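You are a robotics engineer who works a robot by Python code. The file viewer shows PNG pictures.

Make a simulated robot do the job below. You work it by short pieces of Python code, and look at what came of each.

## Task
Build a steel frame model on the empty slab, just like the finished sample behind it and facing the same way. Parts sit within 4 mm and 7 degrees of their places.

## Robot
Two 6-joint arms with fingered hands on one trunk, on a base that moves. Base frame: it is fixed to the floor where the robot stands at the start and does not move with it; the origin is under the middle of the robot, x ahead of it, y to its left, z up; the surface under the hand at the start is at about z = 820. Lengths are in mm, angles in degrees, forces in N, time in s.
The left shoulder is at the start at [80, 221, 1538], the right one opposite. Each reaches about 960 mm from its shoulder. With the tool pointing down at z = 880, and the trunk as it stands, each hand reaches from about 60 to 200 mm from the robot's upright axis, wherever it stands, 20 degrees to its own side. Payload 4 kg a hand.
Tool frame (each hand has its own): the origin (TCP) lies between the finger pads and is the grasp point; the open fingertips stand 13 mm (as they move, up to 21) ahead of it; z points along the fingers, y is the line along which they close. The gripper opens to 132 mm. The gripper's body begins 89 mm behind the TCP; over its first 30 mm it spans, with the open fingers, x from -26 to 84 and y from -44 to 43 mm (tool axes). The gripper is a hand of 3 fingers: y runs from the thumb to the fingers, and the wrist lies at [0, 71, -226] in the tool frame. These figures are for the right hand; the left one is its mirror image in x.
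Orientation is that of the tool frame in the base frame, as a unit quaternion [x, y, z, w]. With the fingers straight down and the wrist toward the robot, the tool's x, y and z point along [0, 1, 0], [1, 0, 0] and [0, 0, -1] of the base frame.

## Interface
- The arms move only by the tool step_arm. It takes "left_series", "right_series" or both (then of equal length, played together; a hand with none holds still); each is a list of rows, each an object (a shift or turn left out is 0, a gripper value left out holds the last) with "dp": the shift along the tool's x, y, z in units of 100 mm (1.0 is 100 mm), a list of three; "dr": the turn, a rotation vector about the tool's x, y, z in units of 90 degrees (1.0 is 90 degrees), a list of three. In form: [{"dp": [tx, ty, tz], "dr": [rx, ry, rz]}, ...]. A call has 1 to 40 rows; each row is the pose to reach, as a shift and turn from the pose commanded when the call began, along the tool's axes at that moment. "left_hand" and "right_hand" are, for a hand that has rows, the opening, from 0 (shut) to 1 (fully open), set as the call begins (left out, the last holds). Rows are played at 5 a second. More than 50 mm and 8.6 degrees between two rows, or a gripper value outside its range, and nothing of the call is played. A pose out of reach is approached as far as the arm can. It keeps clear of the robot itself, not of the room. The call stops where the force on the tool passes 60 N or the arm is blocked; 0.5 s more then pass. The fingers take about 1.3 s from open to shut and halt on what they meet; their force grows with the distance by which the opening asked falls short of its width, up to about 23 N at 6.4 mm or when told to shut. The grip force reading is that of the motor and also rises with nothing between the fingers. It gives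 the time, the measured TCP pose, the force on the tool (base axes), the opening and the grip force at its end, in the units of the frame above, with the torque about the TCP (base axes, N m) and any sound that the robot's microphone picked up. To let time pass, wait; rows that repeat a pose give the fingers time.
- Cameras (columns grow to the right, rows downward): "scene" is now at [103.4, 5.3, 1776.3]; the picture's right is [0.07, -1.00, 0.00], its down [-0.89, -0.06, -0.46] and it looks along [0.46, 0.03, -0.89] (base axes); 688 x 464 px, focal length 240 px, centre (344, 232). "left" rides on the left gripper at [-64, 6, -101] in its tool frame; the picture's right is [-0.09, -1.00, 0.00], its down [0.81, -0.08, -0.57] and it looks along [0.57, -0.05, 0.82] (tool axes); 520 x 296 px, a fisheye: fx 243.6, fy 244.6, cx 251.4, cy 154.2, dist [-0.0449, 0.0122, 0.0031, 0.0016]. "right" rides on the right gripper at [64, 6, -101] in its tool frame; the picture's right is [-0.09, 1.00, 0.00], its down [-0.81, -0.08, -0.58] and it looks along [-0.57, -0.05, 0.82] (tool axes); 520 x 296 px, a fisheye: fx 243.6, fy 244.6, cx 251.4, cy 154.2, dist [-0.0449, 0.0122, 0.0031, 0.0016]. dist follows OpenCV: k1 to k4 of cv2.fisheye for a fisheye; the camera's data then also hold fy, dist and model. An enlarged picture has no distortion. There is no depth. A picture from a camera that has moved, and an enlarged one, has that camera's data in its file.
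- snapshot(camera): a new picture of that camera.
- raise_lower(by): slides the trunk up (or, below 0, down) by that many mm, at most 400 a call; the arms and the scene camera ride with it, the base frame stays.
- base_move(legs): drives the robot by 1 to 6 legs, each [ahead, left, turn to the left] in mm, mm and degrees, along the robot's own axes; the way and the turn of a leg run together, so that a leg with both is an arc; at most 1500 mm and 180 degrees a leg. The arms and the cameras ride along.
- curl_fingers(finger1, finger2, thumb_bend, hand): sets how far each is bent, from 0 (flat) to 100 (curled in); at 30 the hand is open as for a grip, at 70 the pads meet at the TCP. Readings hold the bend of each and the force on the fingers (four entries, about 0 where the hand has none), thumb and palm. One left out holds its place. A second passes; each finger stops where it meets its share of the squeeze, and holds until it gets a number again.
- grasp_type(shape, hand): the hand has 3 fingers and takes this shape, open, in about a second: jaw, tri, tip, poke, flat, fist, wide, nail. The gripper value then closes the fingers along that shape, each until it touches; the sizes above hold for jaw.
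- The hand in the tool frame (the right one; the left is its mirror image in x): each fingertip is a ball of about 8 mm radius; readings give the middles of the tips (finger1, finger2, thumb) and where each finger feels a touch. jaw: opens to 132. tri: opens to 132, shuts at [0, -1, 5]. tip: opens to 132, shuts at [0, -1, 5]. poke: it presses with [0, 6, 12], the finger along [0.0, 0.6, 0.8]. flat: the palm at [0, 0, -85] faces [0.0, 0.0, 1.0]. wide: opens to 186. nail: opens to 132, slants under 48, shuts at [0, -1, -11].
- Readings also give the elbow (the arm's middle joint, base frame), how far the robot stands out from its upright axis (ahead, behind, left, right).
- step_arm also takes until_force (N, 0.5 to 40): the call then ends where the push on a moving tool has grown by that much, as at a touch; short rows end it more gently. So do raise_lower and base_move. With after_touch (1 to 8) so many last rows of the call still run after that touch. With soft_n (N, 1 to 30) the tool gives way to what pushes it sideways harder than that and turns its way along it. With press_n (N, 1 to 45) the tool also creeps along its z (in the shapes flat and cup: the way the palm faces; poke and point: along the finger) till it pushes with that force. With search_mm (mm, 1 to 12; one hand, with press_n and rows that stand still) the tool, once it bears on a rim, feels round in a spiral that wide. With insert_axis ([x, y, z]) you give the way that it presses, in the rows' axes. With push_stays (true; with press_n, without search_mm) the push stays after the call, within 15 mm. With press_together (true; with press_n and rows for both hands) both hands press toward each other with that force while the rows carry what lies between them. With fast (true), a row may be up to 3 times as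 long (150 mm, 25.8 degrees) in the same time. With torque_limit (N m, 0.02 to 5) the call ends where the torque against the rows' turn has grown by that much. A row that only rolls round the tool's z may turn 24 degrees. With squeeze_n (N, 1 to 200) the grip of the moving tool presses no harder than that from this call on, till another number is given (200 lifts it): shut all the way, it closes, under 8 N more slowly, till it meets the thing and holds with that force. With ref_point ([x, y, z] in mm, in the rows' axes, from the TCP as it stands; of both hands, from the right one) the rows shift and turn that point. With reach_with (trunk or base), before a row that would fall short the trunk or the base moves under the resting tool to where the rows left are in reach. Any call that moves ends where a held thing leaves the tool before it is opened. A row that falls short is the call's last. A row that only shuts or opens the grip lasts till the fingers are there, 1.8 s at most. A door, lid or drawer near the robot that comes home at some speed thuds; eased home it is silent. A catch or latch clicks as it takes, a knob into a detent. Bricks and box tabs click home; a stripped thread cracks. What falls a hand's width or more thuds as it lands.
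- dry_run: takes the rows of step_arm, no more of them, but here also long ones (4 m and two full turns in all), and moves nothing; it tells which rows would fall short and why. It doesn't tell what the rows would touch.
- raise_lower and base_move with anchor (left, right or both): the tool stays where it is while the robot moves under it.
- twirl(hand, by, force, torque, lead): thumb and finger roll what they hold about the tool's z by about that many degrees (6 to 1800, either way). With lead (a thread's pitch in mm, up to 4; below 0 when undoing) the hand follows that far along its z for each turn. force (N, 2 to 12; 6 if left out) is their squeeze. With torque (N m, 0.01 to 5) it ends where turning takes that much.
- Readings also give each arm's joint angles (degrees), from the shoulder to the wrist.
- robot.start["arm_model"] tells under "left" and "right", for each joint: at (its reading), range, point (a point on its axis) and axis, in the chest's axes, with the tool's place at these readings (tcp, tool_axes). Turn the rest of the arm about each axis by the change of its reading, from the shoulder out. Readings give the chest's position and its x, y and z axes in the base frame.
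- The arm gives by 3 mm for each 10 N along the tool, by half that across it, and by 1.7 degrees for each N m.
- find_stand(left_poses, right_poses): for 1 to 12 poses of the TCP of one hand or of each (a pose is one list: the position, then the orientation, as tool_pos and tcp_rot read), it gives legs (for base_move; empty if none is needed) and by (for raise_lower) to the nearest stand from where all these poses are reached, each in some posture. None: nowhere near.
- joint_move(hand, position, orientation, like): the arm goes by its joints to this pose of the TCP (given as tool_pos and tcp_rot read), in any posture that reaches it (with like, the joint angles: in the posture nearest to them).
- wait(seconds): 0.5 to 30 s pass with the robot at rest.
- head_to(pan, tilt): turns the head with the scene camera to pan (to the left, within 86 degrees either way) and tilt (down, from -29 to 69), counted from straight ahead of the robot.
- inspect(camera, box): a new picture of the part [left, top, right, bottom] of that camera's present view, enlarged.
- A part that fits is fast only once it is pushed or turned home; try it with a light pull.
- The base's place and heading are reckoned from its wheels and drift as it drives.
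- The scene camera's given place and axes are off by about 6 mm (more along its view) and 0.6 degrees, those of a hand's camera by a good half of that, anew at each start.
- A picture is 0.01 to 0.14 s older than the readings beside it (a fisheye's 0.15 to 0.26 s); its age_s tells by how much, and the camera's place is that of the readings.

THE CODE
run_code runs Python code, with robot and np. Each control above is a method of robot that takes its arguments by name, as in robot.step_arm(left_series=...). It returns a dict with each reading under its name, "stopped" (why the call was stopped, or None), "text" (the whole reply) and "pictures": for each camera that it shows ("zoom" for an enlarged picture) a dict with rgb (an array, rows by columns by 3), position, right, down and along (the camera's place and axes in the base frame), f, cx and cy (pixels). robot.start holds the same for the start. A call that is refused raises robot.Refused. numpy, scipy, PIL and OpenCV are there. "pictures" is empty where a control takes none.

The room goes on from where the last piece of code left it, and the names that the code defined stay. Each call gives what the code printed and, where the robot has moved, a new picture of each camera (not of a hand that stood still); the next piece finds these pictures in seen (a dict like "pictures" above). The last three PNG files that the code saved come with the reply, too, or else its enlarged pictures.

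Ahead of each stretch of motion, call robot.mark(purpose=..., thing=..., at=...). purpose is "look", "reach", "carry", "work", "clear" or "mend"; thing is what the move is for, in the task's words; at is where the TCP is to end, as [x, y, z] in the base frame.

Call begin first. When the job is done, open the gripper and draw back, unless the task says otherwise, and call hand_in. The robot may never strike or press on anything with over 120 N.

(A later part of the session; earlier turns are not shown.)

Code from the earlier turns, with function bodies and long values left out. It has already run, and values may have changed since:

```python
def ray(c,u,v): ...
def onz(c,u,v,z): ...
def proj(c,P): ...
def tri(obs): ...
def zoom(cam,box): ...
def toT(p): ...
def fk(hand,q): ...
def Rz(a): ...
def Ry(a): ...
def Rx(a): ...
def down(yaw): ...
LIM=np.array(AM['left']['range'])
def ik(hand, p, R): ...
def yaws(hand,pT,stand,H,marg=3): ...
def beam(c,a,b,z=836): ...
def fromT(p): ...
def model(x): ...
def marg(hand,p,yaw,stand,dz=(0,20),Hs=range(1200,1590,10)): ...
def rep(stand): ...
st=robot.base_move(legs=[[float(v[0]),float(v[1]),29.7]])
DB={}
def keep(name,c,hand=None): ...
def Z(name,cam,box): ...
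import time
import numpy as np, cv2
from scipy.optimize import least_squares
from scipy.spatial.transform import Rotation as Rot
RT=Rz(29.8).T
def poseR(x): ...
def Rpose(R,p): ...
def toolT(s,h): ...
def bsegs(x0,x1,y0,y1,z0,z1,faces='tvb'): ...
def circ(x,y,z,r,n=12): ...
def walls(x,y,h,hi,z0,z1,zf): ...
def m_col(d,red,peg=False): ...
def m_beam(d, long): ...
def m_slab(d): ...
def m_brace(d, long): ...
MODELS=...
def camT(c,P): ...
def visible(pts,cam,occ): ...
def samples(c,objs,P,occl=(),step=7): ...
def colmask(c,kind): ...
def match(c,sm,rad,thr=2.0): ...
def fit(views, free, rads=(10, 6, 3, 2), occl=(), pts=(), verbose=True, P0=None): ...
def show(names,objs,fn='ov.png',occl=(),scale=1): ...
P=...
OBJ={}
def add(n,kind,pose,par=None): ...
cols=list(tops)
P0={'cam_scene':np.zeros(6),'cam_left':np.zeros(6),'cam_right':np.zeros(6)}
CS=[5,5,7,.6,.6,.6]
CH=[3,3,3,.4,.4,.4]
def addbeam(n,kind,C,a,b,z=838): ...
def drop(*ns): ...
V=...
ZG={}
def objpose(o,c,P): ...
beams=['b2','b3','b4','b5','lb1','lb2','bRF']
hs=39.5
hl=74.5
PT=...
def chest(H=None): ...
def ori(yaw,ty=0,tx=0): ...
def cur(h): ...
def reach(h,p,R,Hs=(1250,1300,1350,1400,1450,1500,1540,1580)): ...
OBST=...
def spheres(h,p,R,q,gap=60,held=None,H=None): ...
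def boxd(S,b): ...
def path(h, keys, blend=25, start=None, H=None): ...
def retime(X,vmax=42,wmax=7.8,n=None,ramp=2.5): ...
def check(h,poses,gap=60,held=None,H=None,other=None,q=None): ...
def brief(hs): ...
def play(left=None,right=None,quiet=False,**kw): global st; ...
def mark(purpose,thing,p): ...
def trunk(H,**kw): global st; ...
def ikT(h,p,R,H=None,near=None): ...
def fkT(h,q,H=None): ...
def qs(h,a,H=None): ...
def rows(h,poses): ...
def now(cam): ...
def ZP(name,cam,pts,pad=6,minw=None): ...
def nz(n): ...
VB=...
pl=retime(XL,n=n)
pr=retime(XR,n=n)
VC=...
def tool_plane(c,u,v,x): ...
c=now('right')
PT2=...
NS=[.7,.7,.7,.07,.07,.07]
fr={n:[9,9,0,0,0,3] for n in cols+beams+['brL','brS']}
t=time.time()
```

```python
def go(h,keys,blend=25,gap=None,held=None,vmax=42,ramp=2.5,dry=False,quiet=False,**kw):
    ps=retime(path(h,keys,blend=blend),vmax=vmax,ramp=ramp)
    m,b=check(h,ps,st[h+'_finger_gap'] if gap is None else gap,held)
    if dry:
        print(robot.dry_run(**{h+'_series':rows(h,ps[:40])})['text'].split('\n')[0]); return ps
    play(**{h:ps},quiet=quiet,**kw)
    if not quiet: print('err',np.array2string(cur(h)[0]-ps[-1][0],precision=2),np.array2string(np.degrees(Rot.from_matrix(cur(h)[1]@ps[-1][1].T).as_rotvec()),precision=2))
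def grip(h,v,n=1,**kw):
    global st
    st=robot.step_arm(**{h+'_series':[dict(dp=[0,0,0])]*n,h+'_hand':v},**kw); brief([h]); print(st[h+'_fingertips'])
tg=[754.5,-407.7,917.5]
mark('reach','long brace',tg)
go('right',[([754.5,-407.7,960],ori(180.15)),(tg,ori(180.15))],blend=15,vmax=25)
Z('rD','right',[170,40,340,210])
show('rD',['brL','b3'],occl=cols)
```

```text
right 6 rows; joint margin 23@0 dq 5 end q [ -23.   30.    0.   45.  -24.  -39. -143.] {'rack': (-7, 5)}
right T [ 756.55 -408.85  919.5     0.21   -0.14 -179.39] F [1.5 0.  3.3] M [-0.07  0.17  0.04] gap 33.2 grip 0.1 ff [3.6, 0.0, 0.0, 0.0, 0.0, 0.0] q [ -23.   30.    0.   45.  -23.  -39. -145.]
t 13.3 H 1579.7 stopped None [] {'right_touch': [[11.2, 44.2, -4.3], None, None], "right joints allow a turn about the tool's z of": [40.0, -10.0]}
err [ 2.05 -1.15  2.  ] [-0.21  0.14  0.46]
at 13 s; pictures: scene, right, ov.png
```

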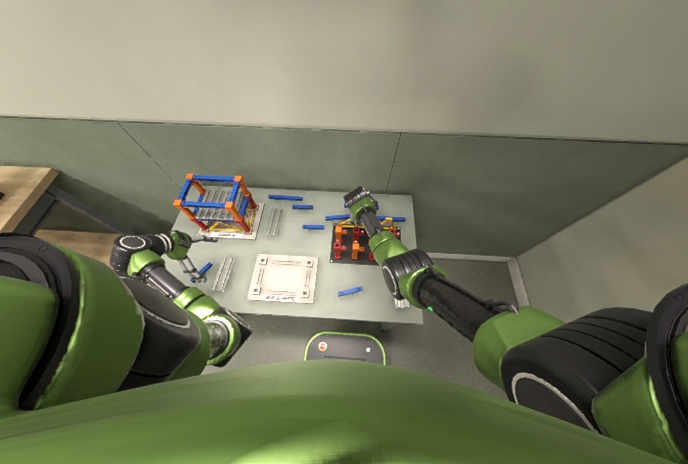

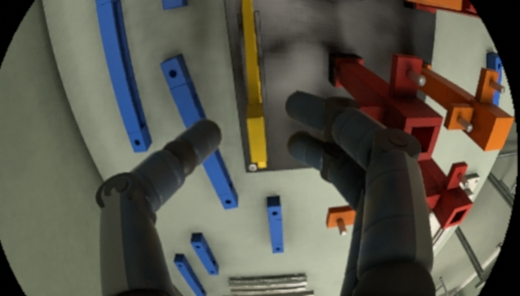

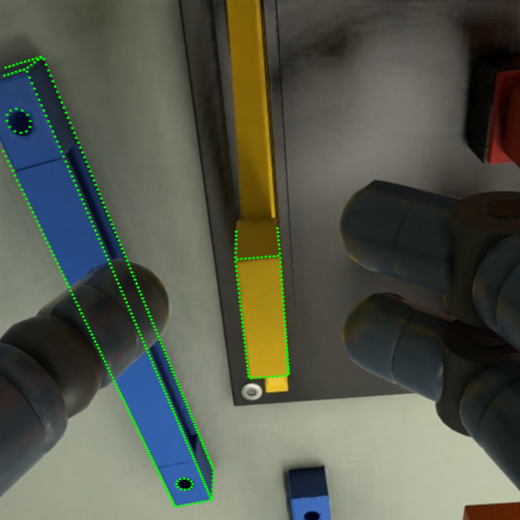

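```python
grip('right',0.0,squeeze_n=15)
Z('rE','right',[170,40,340,210])
show('rE',['brL','b3'],occl=cols)
```

```text
right T [ 755.78 -408.99  918.9     0.16   -0.04 -179.39] F [ 0.2 -0.4  0.7] M [-0.01 -0.    0.04] gap 4.3 grip 14.5 ff [5.2, 6.2, 0.0, 0.1, 11.3, 0.0] q [ -23.   30.    0.   45.  -23.  -39. -144.]
t 15.0 H 1579.6 stopped None [] {'left_mean force': [-0.27, 0.05, 0.17], 'right_mean force': [0.15, 0.21, 0.48], 'right_touch': [[10.6, 4.7, 4.8], [-11.1, 4.8, 5.1], [-0.4, -2.6, 4.5]], "right joints allow a turn about the tool's z of": [40.0, -10.0]}
[[10.9, 11.4, 5.1], [-12.2, 11.0, 4.0], [0.1, -8.7, 4.0]]
at 15 s; pictures: scene, right, ov.png
```

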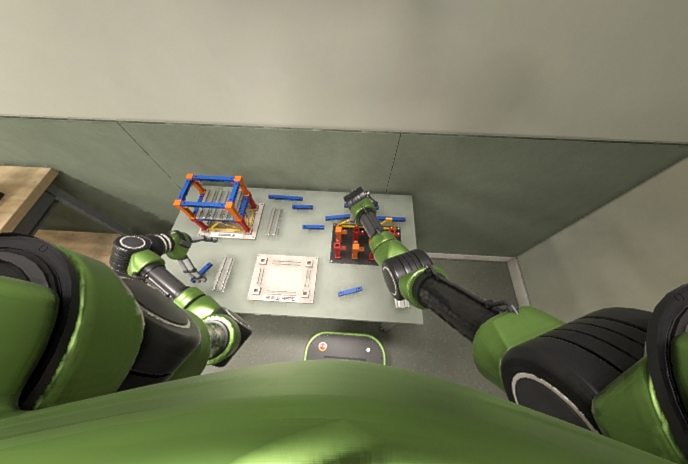

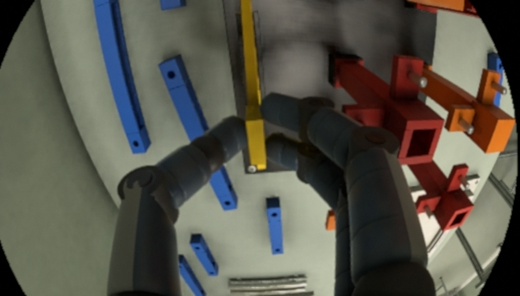

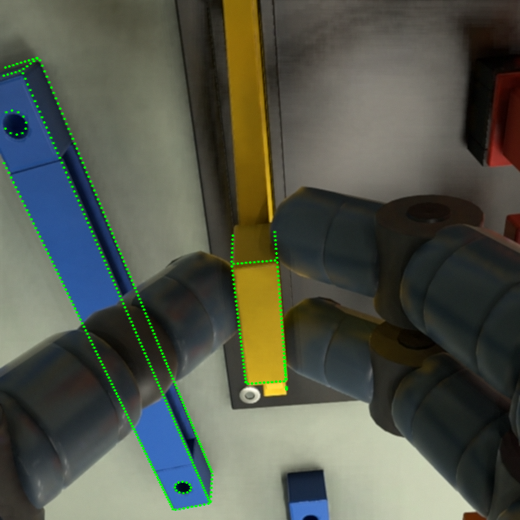

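```python
def spheres(h,p,R,q,gap=60,held=None,H=None):
    sx=1 if h=='right' else -1; g=gap/2+8; k=np.interp(gap,[0,33,132],[53,62,75]); kz=np.interp(gap,[0,33,132],[-26,-30,-45]); m=np.interp(gap,[0,33,132],[27,41,76]); mz=np.interp(gap,[0,33,132],[-1,-5,-15])
    L=[(x,s*y,z,r) for x,s in((12,1),(-12,1),(0,-1)) for y,z,r in((g,5,8),(m,mz,9.5),((m+k)/2,(mz+kz)/2,10),(k,kz,12),((k+35)/2,(kz-89)/2,12))]
    L+=[(0,0,-110,45),(0,10,-150,48),(66*sx,6,-105,22),(0,40,-190,50),(0,71,-226,62)]
    S=[(*(p+R@np.array(l[:3])),l[3]) for l in L]
    if q is not None:
        pts=fkT(h,q,H)[2]
        for t in(0,.25,.5,.75): S.append((*(pts[3]*(1-t)+pts[5]*t),75 if t==0 else 52))
        S.append((*(pts[3]*.6+pts[1]*.4),60))
    if held is not None: S+=[(*(p+R@np.array(l[:3],float)),l[3]) for l in held]
    return np.array(S)
def slabpt(x,y,z=0): return P['slab'][:3]+Rz(P['slab'][5])@np.array([x,y,z],float)
def attach(n,h):
    c=dict(st=st); p,R=objpose(n,c,P); tp,tR=cur(h); A=tR@down(0).T
    ZG.pop(n,None); m=n+'_h'; add(m,OBJ[n][0],Rpose(A.T@R,A.T@(p-tp)),h); return m
def toolfor(m,p,R):
    x=P[m]; A=R@poseR(x).T; return np.array(p,float)-A@x[:3],A@down(0)
P['brL'][2]=P['zg'][2]
m=attach('brL','right'); print(P[m])
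heldB=[(x,0,88,5) for x in(-83,-40,0,40,83)]
p0=cur('right')[0]; R0_=cur('right')[1]; t=slabpt(-65,0)
keys=[(p0+[0,0,45],R0_),([745,-330,1045],R0_),([600,-170,1040],ori(180.1)),([t[0]+1,t[1],995],ori(180.1)),([t[0]+1,t[1],950],ori(180.1))]
ps=go('right',keys,blend=40,held=heldB,dry=True)
```

```text
[  0.6  -1.3   1.5  -0.   -0.2 -90.5]
right 17 rows; joint margin 24@2 dq 7 end q [ -71.   24.    0.   60.  -40.  -73. -101.] {'table': (14, 0), 'rack': (-11, 0), 'arm': (-6, 15), 'slab': (7, 16)}
every row is in reach
at 15 s; pictures: scene
```

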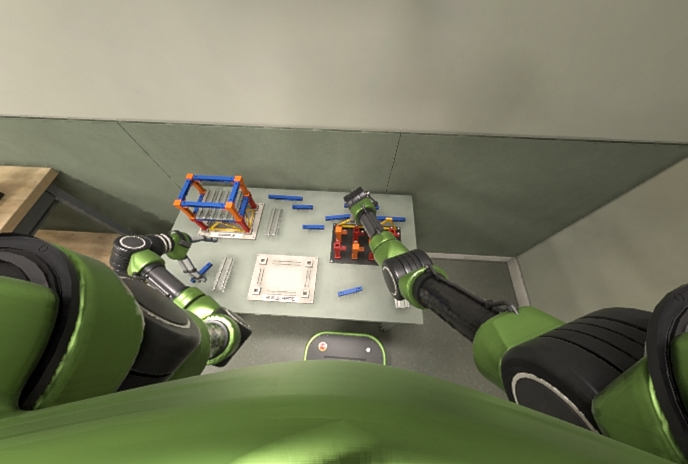

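```python
def camnom(h):
    c=now(h); C=camT(c,P); p,R=cur(h); return R.T@(C['position']-p),R.T@np.array([C['right'],C['down'],C['along']]).T
MOUNT={h:camnom(h) for h in('left','right')}
def observer(h,look,want,avoid,H=None,q0=None):
    def f(x):
        q=np.array([x[0],x[1],0,x[2],x[3],x[4],x[5]]); p,R,_=fkT(h,q,H); cp=p+R@MOUNT[h][0]; cR=R@MOUNT[h][1]
        d=cR.T@(np.array(look)-cp); S=spheres(h,p,R,q,132,None,H)
        cl=(np.linalg.norm(S[:,None,:3]-avoid[None,:,:3],axis=2)-S[:,None,3]-avoid[None,:,3]).min()
        ob=min(boxd(S,b).min() for b in OBST.values()); mg=np.delete(np.minimum(q-LIM[:,0],LIM[:,1]-q),2).min()
        return np.r_[d[0]/d[2]*300,(d[1]/d[2]+.1)*200,(cp-want)*.2,max(0,35-cl)*3,max(0,90-ob)*2,max(0,10-mg)*5,(q-q0)*.05]
    q0=np.array(st[h+'_joint angles'] if q0 is None else q0,float); s=least_squares(f,np.delete(q0,2)); q=np.insert(s.x,2,0); p,R,_=fkT(h,q,H)
    print('q',q.round(),'tcp',p,'cam',p+R@MOUNT[h][0],s.fun[:8]); return p,R
av=np.vstack([spheres('right',np.array(p,float),R,ikT('right',p,R,1540)[1],20,None,1540) for p,R in[([428,-123,925],ori(180)),([428,-123,1000],ori(180)),([428,-123,1060],ori(180)),([428,-23,945],ori(-90)),([428,-23,1070],ori(-90))]])
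LP=observer('left',[493,-123,890],np.array([440,190,1060]),av,H=1560)
```

```text
q [  86.    3.    0.   86.   76. -105.  112.] tcp [ 390.7  111.4 1008.5] cam [ 350.4  218.1 1053.1] [ -0.1  -1.8 -17.9   5.6  -1.4   9.    0.    0. ]
at 15 s; pictures: none, as the robot has not moved
```

```python
def go2(kl,kr,bl=25,br=25,heldl=None,heldr=None,gl=None,gr=None,dry=False,vmax=42,**kw):
    XL=path('left',kl,blend=bl);XR=path('right',kr,blend=br); a=retime(XL,vmax=vmax);b=retime(XR,vmax=vmax); n=max(len(a),len(b))
    a=retime(XL,n=min(n,max(len(a),int(n*.7)))); b=retime(XR,n=min(n,max(len(b),int(n*.7))))
    a=a+[a[-1]]*(n-len(a)); b=b+[b[-1]]*(n-len(b))
    check('left',a,gl or st['left_finger_gap'],heldl,other=b); check('right',b,gr or st['right_finger_gap'],heldr,other=a)
    if dry: print(robot.dry_run(left_series=rows('left',a[:40]),right_series=rows('right',b[:40]))['text'].split('\nleft fingertips')[0]); return a,b
    play(left=a,right=b,**kw)
    for h,x in(('left',a),('right',b)): print('err',h,np.array2string(cur(h)[0]-x[-1][0],precision=2),np.array2string(np.degrees(Rot.from_matrix(cur(h)[1]@x[-1][1].T).as_rotvec()),precision=2))
mark('carry','long brace',[t[0]+1,t[1],950])
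go2([(*LP,'j')],keys,br=40,heldr=heldB,vmax=36)
```

```text
left 19 rows; joint margin 11@12 dq 3 end q [  85.    3.    0.   82.   75. -104.  109.] {'arm': (30, 17)}
right 19 rows; joint margin 23@2 dq 6 end q [ -71.   24.    0.   60.  -40.  -73. -101.] {'table': (13, 0), 'rack': (-12, 0), 'slab': (7, 18), 'arm': (30, 17)}
left T [ 390.57  111.32 1010.1    31.23   30.67 -176.13] F [ 0.   0.1 -0.1] M [ 0.01 -0.    0.  ] gap 132.2 grip 0.0 ff [0.1, 0.0, 0.1, 0.0, 0.1, 0.0] q [  86.    3.    0.   82.   75. -104.  109.]
right T [ 429.66 -123.46  951.7    -0.08   -0.31  179.94] F [0.  0.2 0.2] M [-0.03  0.01 -0.01] gap 4.8 grip 15.0 ff [7.3, 7.1, 0.0, 0.0, 14.4, 0.1] q [ -71.   24.    0.   60.  -39.  -73. -101.]
t 19.3 H 1580.2 stopped None [] {'right_touch': [[9.8, 5.6, 4.6], [-10.8, 4.9, 5.2], [-0.2, -3.6, 4.0]], "left joints allow a turn about the tool's z of": [20.0, -60.0], "right joints allow a turn about the tool's z of": [60.0, -50.0]}
err left [-0.1  -0.04  1.57] [0.04 0.07 0.06]
err right [0.93 0.12 1.7 ] [ 0.08  0.31 -0.16]
at 19 s; pictures: scene, right, left
```

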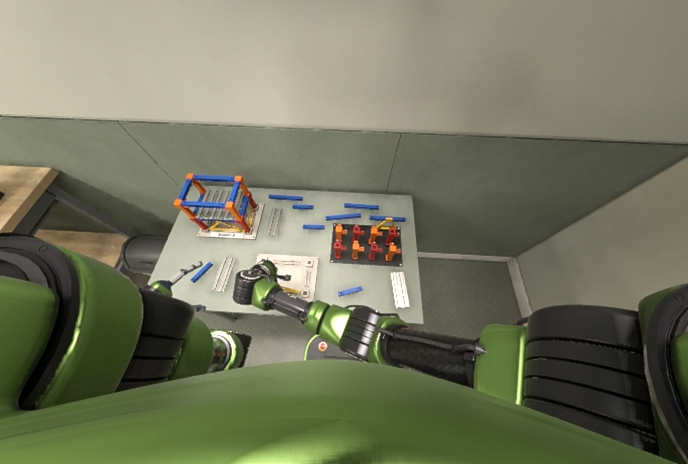

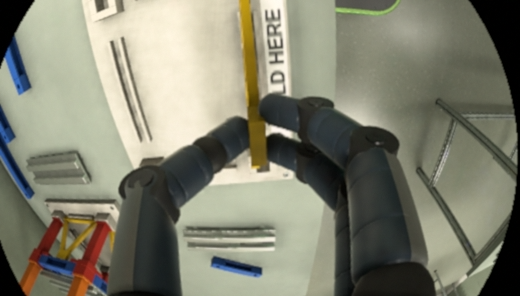

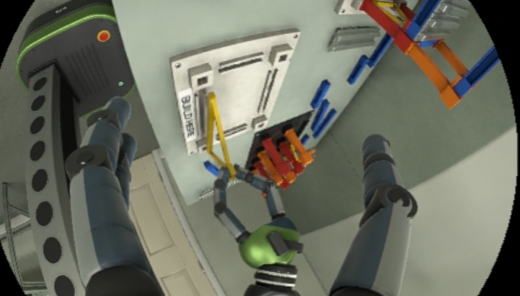

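```python
Z('rF_1','right',[170,0,320,185]);Z('rF_2','right',[80,0,260,180]);Z('lF','left',[165,30,305,190])
VF={'rF_1':['brL_h','slab'],'rF_2':['slab'],'lF':['brL_h','slab']}
show(['rF_1','lF'],VF,'ov1.png',scale=1.3)
```

```text
at 19 s; pictures: ov1.png
```

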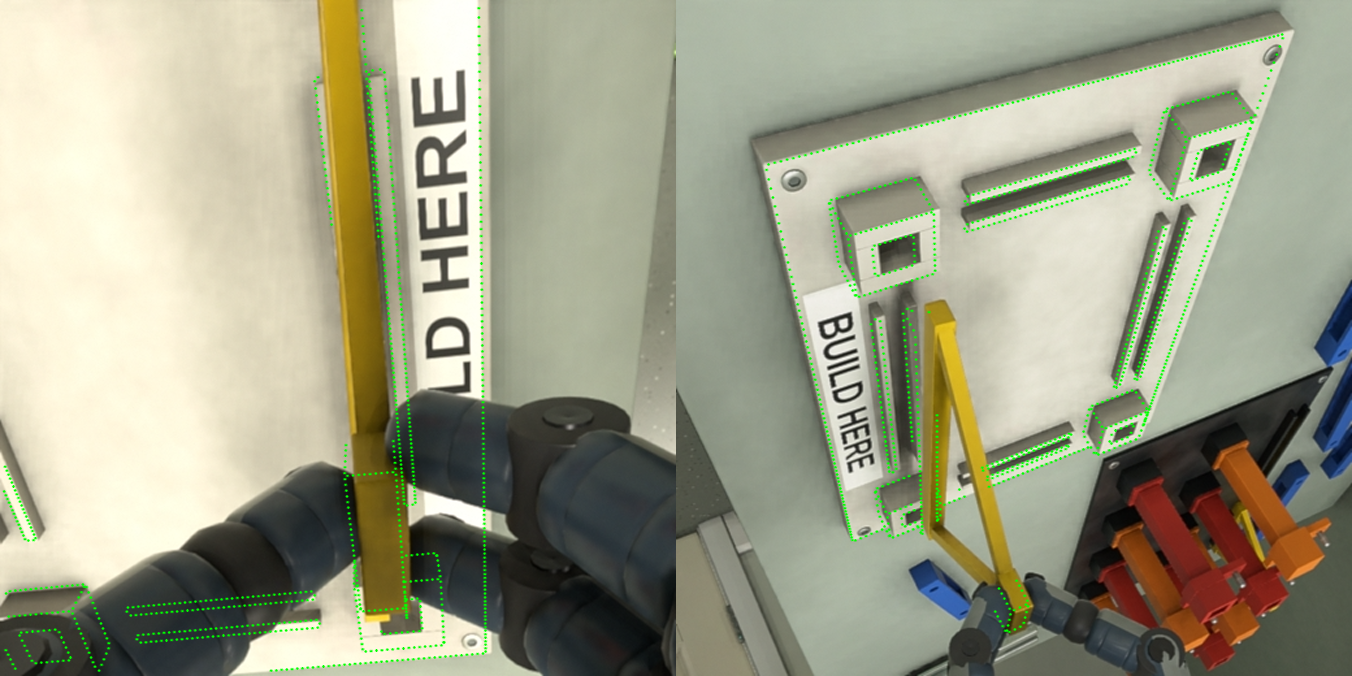

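```python
def visible(pts,cam,occ):
    ok=np.ones(len(pts),bool)
    for p,R,B in occ:
        a0_=(pts-p)@R; d0=(cam-p)@R-a0_
        for b in B:
            a,d=a0_,d0
            if len(b)==3: a=(a-b[1])@b[0]; d=d@b[0]; b=b[2]
            d=np.where(abs(d)<1e-9,1e-9,d)
            lo=np.array(b[0::2])+.12; hi=np.array(b[1::2])-.12
            if (hi<=lo).any(): continue
            t1=(lo-a)/d; t2=(hi-a)/d
            tn=np.minimum(t1,t2).max(1); tf=np.maximum(t1,t2).min(1)
            ok&=~((tf>np.maximum(tn,0))&(tn<1))
    return ok
def m_brace(d,long):
    bx,by,bz,H,L,w,bh,x1,z1,e2,t,w2=d; L=L+(35 if long else 0)
    B=[(-bx,bx,-by,by,-bz,0),(-L,L,-w,w,-H,-H+bh)]
    S=bsegs(*B[0],'tv')+bsegs(*B[1])
    for g in(1,-1):
        a=np.array([g*x1,0,-z1]); b=np.array([g*(L-e2),0,-H+bh]); l=np.linalg.norm(b-a); u=(b-a)/l
        R=np.array([u,[0,1,0],np.cross(u,[0,1,0])]).T; B.append((R,a,(0,l,-w2,w2,-t,t)))
        S+=[[a+R@[l*.08,y,z],a+R@[l*.95,y,z]] for y in(-w2,w2) for z in(-t,t)]
    return S,B
P['dbrace']=np.array([12.9,3.9,16,93.2,47.7,4.0,8,3,12,6,3.5,3.5])
P['brL_h'][:]=[0.6,-1.3,1.5,0,0,-90.5]
C=camT(DB['lF'],P); C2=camT(DB['rF_1'],P)
PT3=[('lF','brL_h',(-82.7,0,-89),(936-676)/1.3,309/1.3),('lF','brL_h',(82.7,0,-85),(938-676)/1.3,535/1.3),('lF','brL_h',(0,0,0),(1020-676)/1.3,617/1.3),('rF_1','brL_h',(0,0,0),383/1.3,545/1.3)]
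print(proj(C,[objpose('brL_h',DB['lF'],P)[0]+objpose('brL_h',DB['lF'],P)[1]@np.array(x[2]) for x in PT3[:3]]))
```

```text
[[192.8 405.6]
 [192.3 254. ]
 [262.5 476. ]]
at 19 s; pictures: none, as the robot has not moved
```

```python
PT3=[('lF','brL_h',(82.7,0,-89),200,238),('lF','brL_h',(-82.7,0,-85),201,411),('lF','brL_h',(0,0,0),264.5,475),('rF_1','brL_h',(0,0,0),295,419)]
fit(VF,{'brL_h':[1,1,1,5,2,1]},rads=(0,),pts=PT3)
VS={n:[o for o in v if o in('slab','brL_h','brL','brS')] for n,v in {**V,**VF}.items()}; VS={n:v for n,v in VS.items() if v}
fit(VF,{**{nz(n):[1.5,1.5,1.5,.15,.15,.15] for n in VF},'brL_h':[1,1,1,3,2,1]},rads=(10,6),verbose=False)
fit(VS,{'dbrace':[1,.5,3,2,1,.5,1,3,3,3,1,.5],'brL_h':[1,1,1,3,2,1],**{nz(n):[1.5,1.5,1.5,.15,.15,.15] for n in VF}},rads=(6,4,2),occl=[c for c in cols],P0=P0)
show(['rF_1','lF'],VF,'ov1.png',scale=1.3)
```

```text
brL_h [  1.17  -1.84   0.66  -3.94   1.2  -91.37] +- [0.36 0.44 0.5  0.6  0.67 0.51]
sA_rack 0.23; rA_1 0.27; rA_2 0.30; sA_mid 0.22; sA_slab 0.11; rB_2 0.32; rC_1 0.25; lC_slab 0.16; sC_slab 0.13; lC_rack 0.15; rF_1 0.18; rF_2 0.13; lF 0.25
dbrace [12.9   3.9  16.02 94.12 48.95  4.05  8.86  5.42 14.21  7.34  3.21  2.99] +- [0.07 0.03 3.   0.25 0.15 0.03 0.28 1.03 1.09 0.36 0.1  0.02]
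brL_h [  1.79  -0.86   2.84  -2.65   0.63 -92.17] +- [0.11 0.21 0.2  0.06 0.16 0.04]
n_right_19.3 [-0.05 -1.54  1.15  0.03  0.    0.03] +- [0.19 0.2  0.13 0.05 0.05 0.02]
n_left_19.3 [-1.81 -0.7  -0.25  0.01 -0.02 -0.05] +- [0.31 0.21 0.39 0.04 0.05 0.04]
at 19 s; pictures: ov1.png
```

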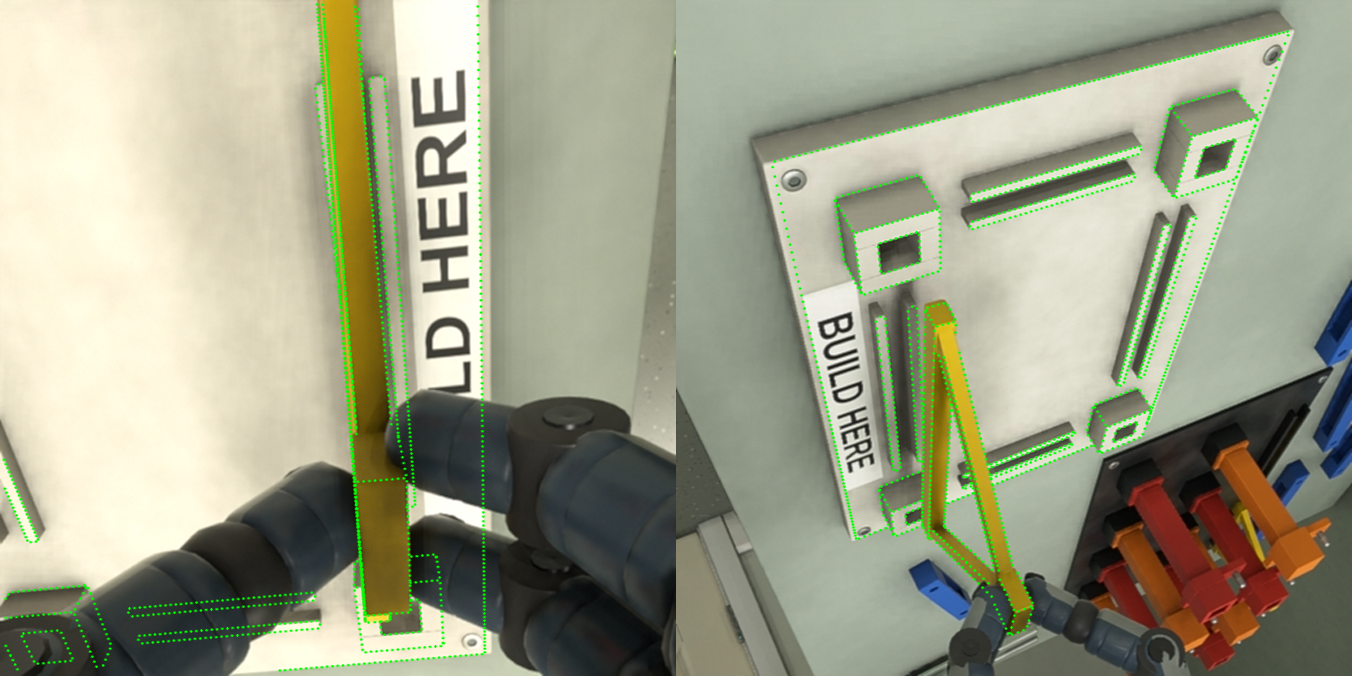

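```python
src3=r'''
def toolN(c,h):
    p,R=toolT(c['st'],h); n=P.get('n_%s_%.1f'%(h,c['st']['time']))
    if n is None: return p,R
    return p+n[:3],Rot.from_rotvec(np.radians(n[3:])).as_matrix()@R
def camT(c,P):
    if 'Rc' not in c:
        R=RT@np.array([c['right'],c['down'],c['along']]).T; u,_,vt=np.linalg.svd(R); c['Rc']=u@vt
    R=c['Rc']; p=RT@np.array(c['position']); k=P['cam_'+c['hand']]
    p=p+R@k[:3]; R=R@Rot.from_rotvec(np.radians(k[3:6])).as_matrix()
    n=P.get('n_%s_%.1f'%(c['hand'],c['st']['time']))
    if n is not None:
        D=Rot.from_rotvec(np.radians(n[3:])).as_matrix(); o=p if c['hand']=='scene' else RT@np.array(c['st'][c['hand']+'_tool_pos'])
        p=o+D@(p-o)+n[:3]; R=D@R
    o={a:c[a] for a in('f','fy','cx','cy','model','dist') if a in c}
    o.update(position=p,right=R[:,0],down=R[:,1],along=R[:,2]); return o
def objpose(o,c,P):
    kind,par=OBJ[o]; x=P[o]; R=poseR(x); p=x[:3].copy()
    if o in ZG: p[2]=P['zg'][ZG[o]]
    if par:
        tp,tR=toolN(c,par); A=tR@down(0).T
        return tp+A@p, A@R
    return p,R
DIMS=dict(re='dcol',**{'or':'dcol'},bL='dbeam',bS='dbeam',sl='dslab',br='dbrace',sh='dsheet')
_mc={}
def segs(kind):
    key=(kind,P[DIMS[kind[:2]]].tobytes())
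    if key not in _mc:
        if len(_mc)>2000: _mc.clear()
        _mc[key]=np.array(MODELS[kind](P)[0],float)
    return _mc[key]
def fit(views,free,rads=(10,6,3,2),occl=(),pts=(),verbose=True,P0=None,its=4,step=7):
    idx=[(k,i) for k,s in free.items() for i in range(len(s)) if s[i]>0]
    sig=np.array([free[k][i] for k,i in idx],float); x0=np.array([(P0 or {}).get(k,P[k])[i] for k,i in idx],float)
    def deps(n,o):
        c=DB[n]; t=c['st']['time']; D={'cam_'+c['hand'],'n_%s_%.1f'%(c['hand'],t),o,DIMS[OBJ[o][0][:2]]}
        if o in ZG: D.add('zg')
        if OBJ[o][1]: D.add('n_%s_%.1f'%(OBJ[o][1],t))
        return [j for j,(k,i) in enumerate(idx) if k in D]
    for rad in rads:
        blocks=[]; sc=max(.6,rad/4)
        if rad:
            for n,ob in views.items():
                for m in match(DB[n],samples(DB[n],ob,P,DB[n].get('occl',occl),step),rad):
                    def f(n=n,m=m):
                        S=segs(OBJ[m['o']][0]); p,R=objpose(m['o'],DB[n],P)
                        X=(S[m['I'],0]+(S[m['I'],1]-S[m['I'],0])*m['T'][:,None])@R.T+p
                        return ((proj(camT(DB[n],P),X)-m['q'])*m['n']).sum(1)
                    blocks.append((f,deps(n,m['o']),m,n))
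        for n,o,l,u,v in pts:
            def f(n=n,o=o,l=l,u=u,v=v):
                p,R=objpose(o,DB[n],P); return proj(camT(DB[n],P),R@np.array(l,float)+p)[0]-[u,v]
            blocks.append((f,deps(n,o),None,n))
        lin=None
        for it in range(its if rad else 3):
            lin=[]
            for f,d,m,n in blocks:
                e=f(); J=np.zeros((len(e),len(d)))
                for a,j in enumerate(d):
                    k,i=idx[j]; P[k][i]+=.01; J[:,a]=(f()-e)/.01; P[k][i]-=.01
                lin.append((e,J,d,m))
            x=np.array([P[k][i] for k,i in idx]); dx=np.zeros(len(idx))
            for inner in range(8):
                A=np.diag(1/sig**2); b=-(x-x0)/sig**2
                for e,J,d,m in lin:
                    if not d: continue
                    r=e+J@dx[d]; w=np.full(len(e),.25) if m is None else .25*m['w']**2/sc**2/(1+(r/sc)**2)
                    A[np.ix_(d,d)]+=J.T@(J*w[:,None]); b[d]-=J.T@(w*e)
                dx=np.linalg.solve(A,b)
            for (k,i),v in zip(idx,dx): P[k][i]+=v
            if np.abs(dx).max()<.15 or (rad and np.abs(dx).max()<1.5): break
    sd=np.sqrt(np.diag(np.linalg.inv(A)))
    if verbose:
        per={(n,m['o']):(f(),m['N']) for f,d,m,n in blocks if m is not None}
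        if verbose==2 or len(per)<10: print('; '.join('%s/%s %d/%d %.2f'%(n,o,(abs(e)<1).sum(),N,np.median(abs(e))) for (n,o),(e,N) in per.items()))
        elif verbose!=3: print('; '.join('%s %.2f'%(n,np.median(np.concatenate([abs(e) for (m,o),(e,N) in per.items() if m==n]+[[1]]))) for n in views))
        for k in free:
            if verbose==3 and not(k[:3]=='cam' or k[0] in 'dz' or k=='slab'): continue
            print(k,np.array2string(P[k],precision=2),'+-',np.array2string(np.array([d for (kk,i),d in zip(idx,sd) if kk==k]),precision=2))
def m_slab(d):
    sx,sy,h,hi,sh,ax,ay,th,rl,rs,ri,ro,rh=d; S=[];B=[]
    for x in(-sx,sx):
        for y in(-sy,sy):
            S+=bsegs(x-h,x+h,y-h,y+h,-sh,0)+bsegs(x-hi,x+hi,y-hi,y+hi,-sh,0,'t'); B+=walls(x,y,h,hi,-sh,0,-sh+.01)
    b=(-ax,ax,-ay,ay,-sh-th,-sh); S+=bsegs(*b); B.append(b)
    for g in(1,-1):
        for a,c in((ri,ro),(-ro,-ri)):
            for b in((g*sx+a,g*sx+c,-rl,rl,-sh,-sh+rh),(-rs,rs,g*sy+a,g*sy+c,-sh,-sh+rh)):
                S+=bsegs(*b,'t');B.append(b)
    return S,B
'''
open('fit2.py','w').write(src3); exec(src3)
P['dslab'][5]=100; P['dslab'][7]=10
for n in V: DB[n]['occl']=cols
V.update(VF)
def globalfit(rads=(3,2),verbose=True,extra={}):
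    ob={o for v in V.values() for o in v}
    fr={o:([9,9,0,0,0,3] if o in ZG else [3,3,3,3,3,3]) for o in sorted(ob)}
    if 'brL' in fr: fr['brL']=[9,9,9,0,0,3]
    fr.update(slab=[9,9,9,0,0,2],zg=[9,9,9],cam_scene=CS,cam_left=CH,cam_right=CH)
    fr.update({nz(n):NS for n in V}); 
    fr.update(dcol=[1,1,2,2,2,1,1,4,1,1,2],dbeam=[1,1,2,1,1,0],dbrace=[1,.5,3,2,1,.5,1,3,3,3,1,.5],dslab=[1,1,1,1,2,3,3,2,2,2,1,1,2]); fr.update(extra)
    fit(V,fr,rads=rads,P0=P0,verbose=verbose,step=9)
t0=time.time(); globalfit((5,3,2)); print(time.time()-t0)
show(['rF_1','lF'],VF,'ov1.png')
```

```text
sA_rack 0.25; rA_1 0.24; rA_2 0.26; sA_mid 0.19; sA_slab 0.15; lA_beams 0.18; sA_rf 0.22; rB_1 0.23; rB_2 0.27; sB_rack 0.24; lB_beams 0.16; rC_1 0.23; rC_2 0.35; rC_3 0.17; lC_slab 0.14; sC_slab 0.15; sC_mid 0.19; lC_rack 0.23; rF_1 0.18; rF_2 0.13; lF 0.20
b2 [ 743.29 -217.27  836.      0.      0.     92.12] +- [0.32 0.31 0.1 ]
b3 [ 807.62 -353.45  838.      0.      0.     99.65] +- [0.33 0.35 0.08]
b4 [ 872.66 -439.75  838.      0.      0.     88.66] +- [0.4  0.42 0.08]
b5 [ 810.1  -565.86  838.      0.      0.     89.72] +- [0.47 0.47 0.09]
bRF [ 451.3  -403.81  836.      0.      0.    107.86] +- [0.45 0.47 0.23]
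brL [ 755.12 -407.33  921.45    0.      0.     90.06] +- [0.34 0.35 0.93 0.08]
brL_h [  1.61  -1.95   3.15  -2.66   0.58 -92.24] +- [0.39 0.43 0.98 0.06 0.18 0.09]
brS [ 755.2  -557.2   918.      0.      0.     90.08] +- [0.45 0.48 0.16]
lb1 [902.18 -56.68 836.     0.     0.    88.87] +- [0.47 0.47 0.1 ]
lb2 [ 851.74 -151.22  836.      0.      0.     92.67] +- [0.38 0.39 0.12]
oB1 [ 677.96 -342.49  940.46    0.      0.      0.14] +- [0.34 0.31 0.37]
oB3 [ 678.19 -490.49  938.63    0.      0.      0.16] +- [0.39 0.38 0.2 ]
oF2 [ 603.16 -416.66  938.9     0.      0.      0.06] +- [0.37 0.35 0.12]
oF4 [ 603.27 -564.55  939.91    0.      0.      0.31] +- [0.49 0.46 0.4 ]
rB2 [ 678.09 -416.49  938.74    0.      0.      0.13] +- [0.34 0.33 0.13]
rB4 [ 678.28 -564.48  938.54    0.      0.      0.29] +- [0.45 0.44 0.25]
rF1 [ 606.78 -342.58  938.9     0.      0.     -1.29] +- [0.39 0.33 0.52]
rF3 [ 603.22 -490.63  938.9     0.      0.      0.16] +- [0.41 0.39 0.2 ]
slab [ 492.85 -123.01  847.89    0.      0.      0.08] +- [0.43 0.37 0.9  0.07]
zg [838.11 944.   921.75] +- [0.9  0.91 0.95]
cam_scene [ 1.93  2.82 -1.25  0.39 -0.03  0.07] +- [0.97 0.93 1.51 0.05 0.06 0.07]
cam_left [ 1.11  1.17 -3.08 -0.03  0.13  0.29] +- [0.67 0.87 0.8  0.05 0.08 0.06]
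cam_right [-1.77  3.33  0.74 -0.04 -0.23  0.33] +- [0.39 0.64 0.85 0.04 0.06 0.07]
n_scene_3.1 [ 0.04  0.02 -0.02 -0.   -0.    0.  ] +- [0.49 0.55 0.5  0.05 0.04 0.04]
n_right_3.1 [ 0.    0.7   0.33 -0.04 -0.03  0.05] +- [0.47 0.47 0.36 0.04 0.04 0.04]
n_left_3.1 [ 0.03 -0.04 -0.54  0.   -0.01  0.  ] +- [0.5  0.5  0.45 0.06 0.06 0.05]
n_right_4.5 [-0.22 -1.04  0.16 -0.01  0.06 -0.02] +- [0.47 0.47 0.37 0.05 0.05 0.04]
n_scene_4.5 [-0.08  0.03  0.08 -0.   -0.   -0.  ] +- [0.52 0.57 0.55 0.05 0.05 0.04]
n_left_4.5 [ 0.05  0.29  1.01  0.03 -0.01 -0.01] +- [0.5  0.5  0.46 0.06 0.06 0.05]
n_right_11.6 [ 0.02  0.49 -1.07 -0.06  0.04 -0.04] +- [0.55 0.56 0.36 0.04 0.05 0.04]
n_left_11.6 [ 1.    0.7  -0.51  0.07 -0.01  0.04] +- [0.5  0.48 0.44 0.05 0.05 0.05]
n_scene_11.6 [-0.01 -0.1  -0.07  0.01 -0.    0.  ] +- [0.55 0.6  0.54 0.05 0.05 0.04]
n_right_19.3 [-0.1  -0.61  0.68  0.   -0.01  0.01] +- [0.51 0.48 0.4  0.05 0.05 0.04]
n_left_19.3 [-0.69 -0.48 -0.07 -0.02 -0.01 -0.03] +- [0.54 0.49 0.49 0.05 0.05 0.05]
dcol [ 11.95   7.43  25.37  20.    33.89   7.87   8.74 100.92   2.54   6.    11.  ] +- [0.02 0.04 0.1  0.08 0.06 0.03 0.04 0.21 0.28 1.   2.  ]
dbeam [11.75  7.97 17.15  3.28 38.96 22.  ] +- [0.07 0.02 0.1  0.03 0.08]
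dbrace [12.89  3.9  16.02 94.44 48.95  4.04  9.19  7.28 15.98  7.44  3.23  2.99] +- [0.08 0.03 3.   0.34 0.19 0.03 0.3  1.19 1.27 0.39 0.11 0.02]
dslab [ 64.94  99.97  14.87   7.37  16.32  99.79 134.92  10.36  59.76  34.69   4.7    8.41   8.12] +- [0.08 0.12 0.03 0.05 0.09 0.11 0.16 0.11 0.14 0.14 0.03 0.03 0.07]
6.054514646530151
at 19 s; pictures: ov1.png
```

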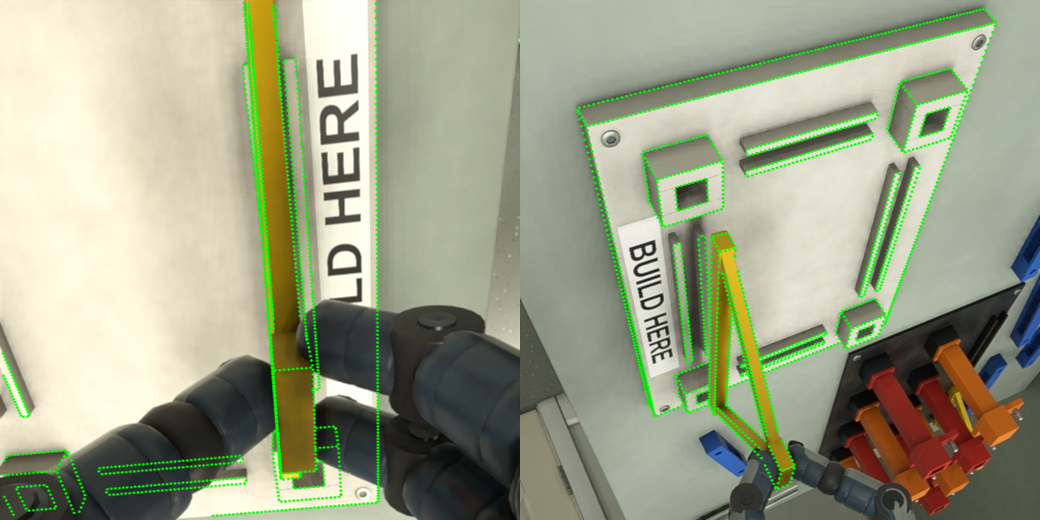

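```python
P['rF1'][:]=[603.1,-342.5,944,0,0,0.1]
def cur(h): return toolN(dict(st=st),h)
def slabpose(x,y,z,yaw): return slabpt(x,y,z),Rz(P['slab'][5]+yaw)
def rel(m,p,R,pts=((0,0,0),)):
    q,Q=objpose(m,dict(st=st),P)
    print('rel rot',np.array2string(np.degrees(Rot.from_matrix(Q@R.T).as_rotvec()),precision=2),*[np.array2string(q+Q@np.array(l,float)-p-R@np.array(l,float),precision=2) for l in pts])
def look(tag,pts,objs,cams=('right','left'),free={},rads=(6,3,2),occl=[],pad=6,shw=True,ns=None,minw=None):
    vv={}
    for c in cams:
        pp=pts[c] if isinstance(pts,dict) else pts
        n=c[0]+tag; ZP(n,c,pp,pad,minw); DB[n]['occl']=occl; vv[n]=list(objs[c] if isinstance(objs,dict) else objs)
    fr={nz(n):(ns or NS) for n in vv}
    for n in vv:
        for o in vv[n]:
            if OBJ[o][1]:
                k='n_%s_%.1f'%(OBJ[o][1],st['time']); P.setdefault(k,np.zeros(6)); P0[k]=np.zeros(6); fr[k]=ns or NS
    fr.update(free)
    if rads: fit(vv,fr,rads=rads,P0=P0)
    if shw: show(list(vv),vv,'ov.png',occl=occl)
    return vv
Hb=P['dbrace'][3]; zs=-P['dslab'][4]
TB=slabpose(-65,0,zs+Hb,90)
rel('brL_h',*TB,[(84,0,-Hb),(-84,0,-Hb)])
tp,tR=toolfor('brL_h',TB[0]+[0,0,19],TB[1])
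mark('carry','long brace',tp-[0,0,19])
go('right',[(tp,tR)],vmax=10)
box=[slabpt(x,y,z) for x in(-85,-40) for y in(-115,115) for z in(-16,90)]
vv=look('G',box,['brL_h','slab'],free={'brL_h':[.3,.3,.3,1,.5,.5]})
rel('brL_h',*TB,[(84,0,-Hb),(-84,0,-Hb)])
```

```text
rel rot [-0.55 -2.34 -2.36] [ 7.42 -0.07 28.87] [ 0.48  0.07 30.35]
right 4 rows; joint margin 36@0 dq 1 end q [ -70.   23.    0.   60.  -36.  -70. -104.] {'arm': (35, 0)}
right T [ 429.72 -123.95  939.6    -0.88   -2.19 -177.68] F [-0.4 -0.2 -1.1] M [-0.02  0.01 -0.02] gap 5.0 grip 15.1 ff [7.1, 6.9, 0.0, 0.0, 14.2, 0.1] q [ -70.   23.    0.   59.  -37.  -70. -103.]
t 20.3 H 1580.2 stopped None [] {'right_touch': [[9.6, 6.5, 3.6], [-11.1, 4.9, 5.2], [0.1, -3.2, 4.7]], "right joints allow a turn about the tool's z of": [60.0, -50.0]}
err [ 0.33  1.   -2.17] [ 0.22 -0.43 -0.01]
rG/brL_h 218/239 0.27; rG/slab 320/490 0.21; lG/brL_h 192/209 0.28; lG/slab 611/660 0.20
n_right_20.3 [ 0.76 -1.81  0.34 -0.05 -0.06 -0.2 ] +- [0.1  0.22 0.14 0.06 0.05 0.04]
n_left_20.3 [-0.62 -0.33 -0.23 -0.05 -0.02 -0.02] +- [0.15 0.15 0.22 0.03 0.04 0.02]
brL_h [  2.05  -2.22   3.49  -2.79   0.91 -92.35] +- [0.06 0.16 0.18 0.05 0.19 0.05]
rel rot [-0.17 -0.62 -0.31] [ 2.12 -0.85 17.28] [ 1.19 -0.85 17.78]
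at 20 s; pictures: scene, right, ov.png
```

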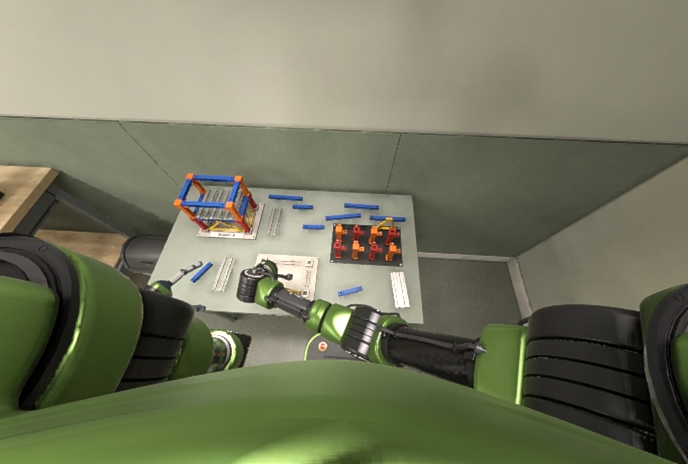

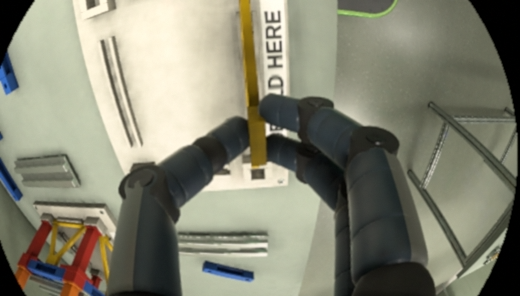

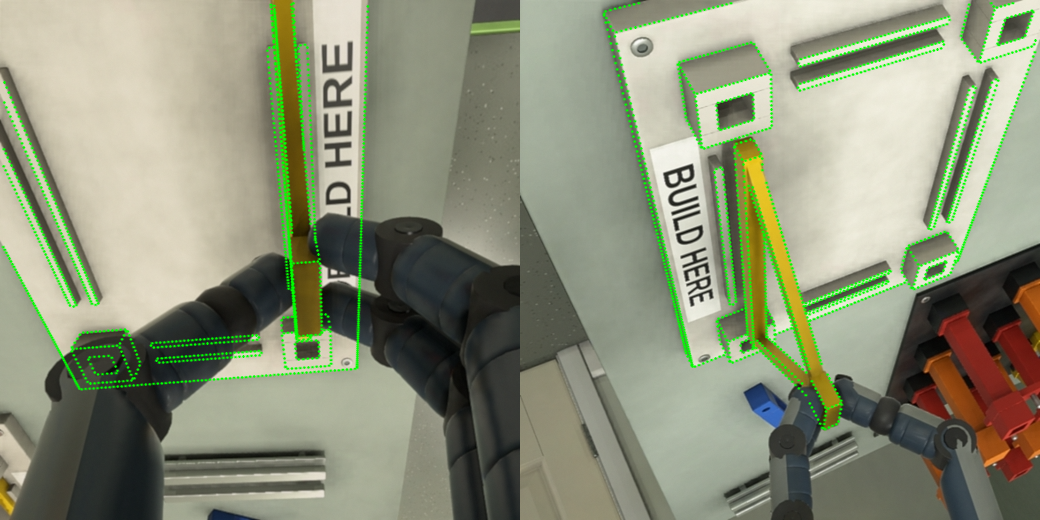

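```python
def lower(h,m,p,R,above,below=1.5,force=4,stepmm=3,first=None):
    # shift to the line over the target within the first rows, then straight down until touch
    tp,tR=toolfor(m,p,R); p0,R0=cur(h); rv=Rot.from_matrix(R0.T@tR).as_rotvec(); ps=[]
    z1=tp[2]+above; k=first or max(2,int(np.ceil((p0[2]-z1)/5)))
    for i in range(1,k+1):
        a=min(1,i/max(1,k-1)); ps.append((np.r_[p0[:2]+(tp[:2]-p0[:2])*a,p0[2]+(z1-p0[2])*i/k],R0@Rot.from_rotvec(rv*a).as_matrix()))
    n=int(np.ceil((above+below)/stepmm))
    for i in range(1,n+1): ps.append((np.r_[tp[:2],z1-(above+below)*i/n],tR))
    play(**{h:ps},until_force=force); print('tcp-target',cur(h)[0]-tp)
lower('right','brL_h',*TB,above=15.5,first=3)
vv=look('H',box,['brL_h','slab'],free={'brL_h':[.5,.5,.5,2,1,1]})
rel('brL_h',*TB,[(84,0,-Hb),(-84,0,-Hb)])
```

```text
right T [ 428.   -125.15  925.3    -0.71   -2.75 -177.68] F [-0.3 -0.9  0.9] M [-0.03 -0.01 -0.01] gap 5.1 grip 14.5 ff [7.5, 7.4, 0.0, 0.1, 15.0, 0.0] q [ -70.   24.    0.   55.  -37.  -67. -101.]
t 22.8 H 1580.1 stopped stopped in row 9 (right hand): the force on the tool changed by as much as was asked; the commanded pose now lies on the row's line, as far along as the tool got [] {'right_touch': [[9.8, 3.5, 4.4], [-11.3, 4.9, 5.2], [-0.3, -2.8, 3.7]], "right joints allow a turn about the tool's z of": [50.0, -50.0], 'stopped in row 9 (right hand)': "the force on the tool changed by as much as was asked; the commanded pose now lies on the row's line, as far along as the tool got"}
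tcp-target [-1.8  0.   2.9]
rH/brL_h 205/225 0.18; rH/slab 333/503 0.15; lH/brL_h 161/176 0.21; lH/slab 633/695 0.20
n_right_22.8 [-0.   -1.37 -1.17 -0.04  0.09 -0.01] +- [0.1  0.22 0.14 0.06 0.05 0.04]
n_left_22.8 [-0.95 -0.76 -0.14 -0.06 -0.04 -0.04] +- [0.15 0.15 0.23 0.03 0.04 0.03]
brL_h [  0.51  -2.9    4.43  -2.67  -0.01 -92.24] +- [0.07 0.3  0.24 0.06 0.25 0.06]
rel rot [ 0.57  0.19 -0.05] [-0.5   0.35  3.44] [-0.63  0.35  1.77]
at 23 s; pictures: scene, right, ov.png
```

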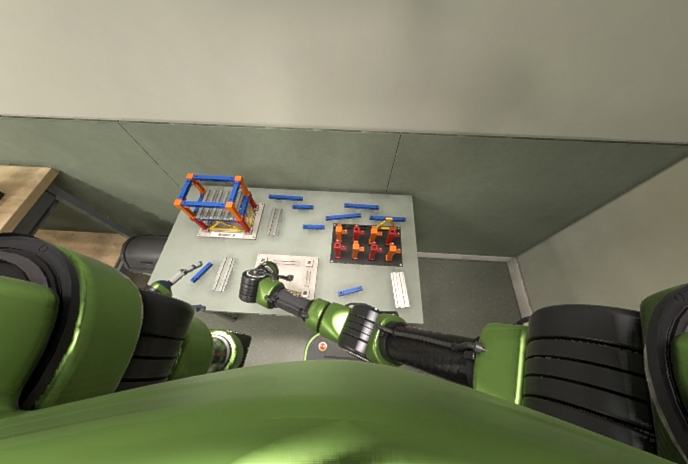

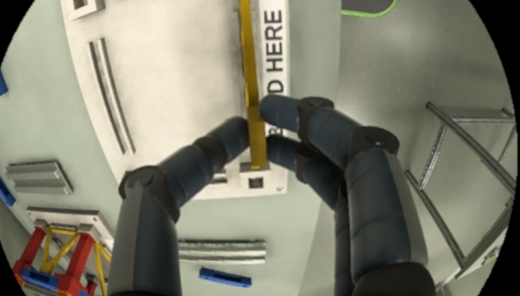

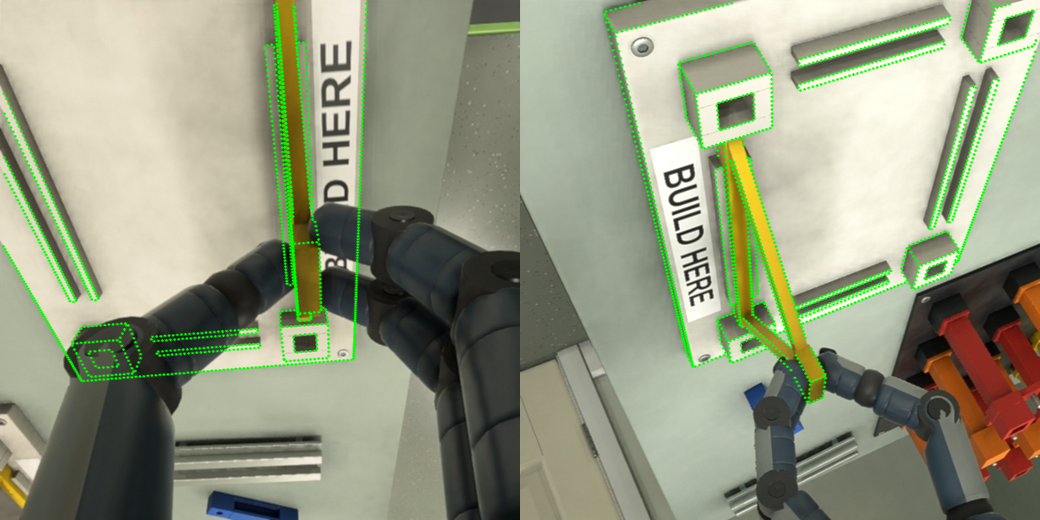

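```python
def push(h,d,force=4,n=2):
    p0,R0=cur(h); play(**{h:[(p0-np.array([0,0,d*(i+1)/n]),R0) for i in range(n)]},until_force=force)
def brief(hs):
    for h in hs:
        p,R=cur(h); e=Rpose(R@down(0).T,p)
        print(h,'T',np.array2string(e,precision=2),'F',RT@np.array(st[h+'_force']),'gap',st[h+'_finger_gap'],'ff',st[h+'_finger forces'],'q',np.round(st[h+'_joint angles']),st.get(h+'_touch',''))
    print('t',st['time'],'H',st['chest position'][2],'stopped',(st['stopped'] or '')[:110],[l for l in st['text'].split('\n') if l.split(':')[0] not in st and not l.startswith('at ')],{k:v for k,v in st.items() if k not in robot.start and not any(w in k for w in('_touch','allow a turn','stopped in','mean force'))})
mark('work','long brace',cur('right')[0]-[0,0,3])
push('right',4,force=5)
mark('clear','long brace',cur('right')[0])
grip('right',0.2)
add('brL2','brL',Rpose(TB[1],TB[0]))
vv=look('I',box,['brL2','slab'],free={'brL2':[2,2,2,3,2,2]})
rel('brL2',*TB,[(84,0,-Hb),(-84,0,-Hb),(0,0,0)])
```

```text
right T [ 427.69 -125.09  925.3    -0.71   -2.75 -177.68] F [-0.2 -0.9  1.4] gap 4.7 ff [7.2, 7.4, 0.0, 0.1, 14.6, 0.1] q [ -70.   24.    0.   55.  -37.  -67. -101.] [[10.2, 5.6, 3.8], [-11.1, 5.0, 5.5], [0.4, -3.5, 4.1]]
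t 24.0 H 1580.1 stopped stopped in row 2 (right hand): the force on the tool changed by as much as was asked; the commanded pose now l [] {}
right T [ 427.45 -125.3   925.1    -0.7    -2.75 -177.84] F [ 0.4 -0.2  0.5] gap 26.1 ff [0.0, 0.0, 0.0, 0.1, 0.0, 0.0] q [ -70.   24.    0.   55.  -37.  -67. -101.] 
t 25.2 H 1580.2 stopped  [] {}
[[12.1, 21.2, 5.2], [-12.2, 20.5, 5.1], [0.0, -22.4, 3.9]]
rI/brL2 173/188 0.20; rI/slab 375/507 0.13; lI/brL2 169/178 0.21; lI/slab 619/678 0.20
n_right_25.2 [-0.05 -1.33 -1.34 -0.02  0.03  0.01] +- [0.09 0.21 0.14 0.06 0.05 0.04]
n_left_25.2 [-0.55 -0.32 -0.23 -0.05 -0.   -0.03] +- [0.15 0.15 0.23 0.03 0.04 0.02]
brL2 [ 427.52 -122.16  929.02    0.13   -0.18   90.04] +- [0.1  0.27 0.21 0.08 0.22 0.06]
rel rot [ 0.18  0.13 -0.05] [-0.47  1.23  3.27] [-0.61  1.23  2.74] [-0.33  0.94  3.  ]
at 25 s; pictures: scene, right, ov.png
```

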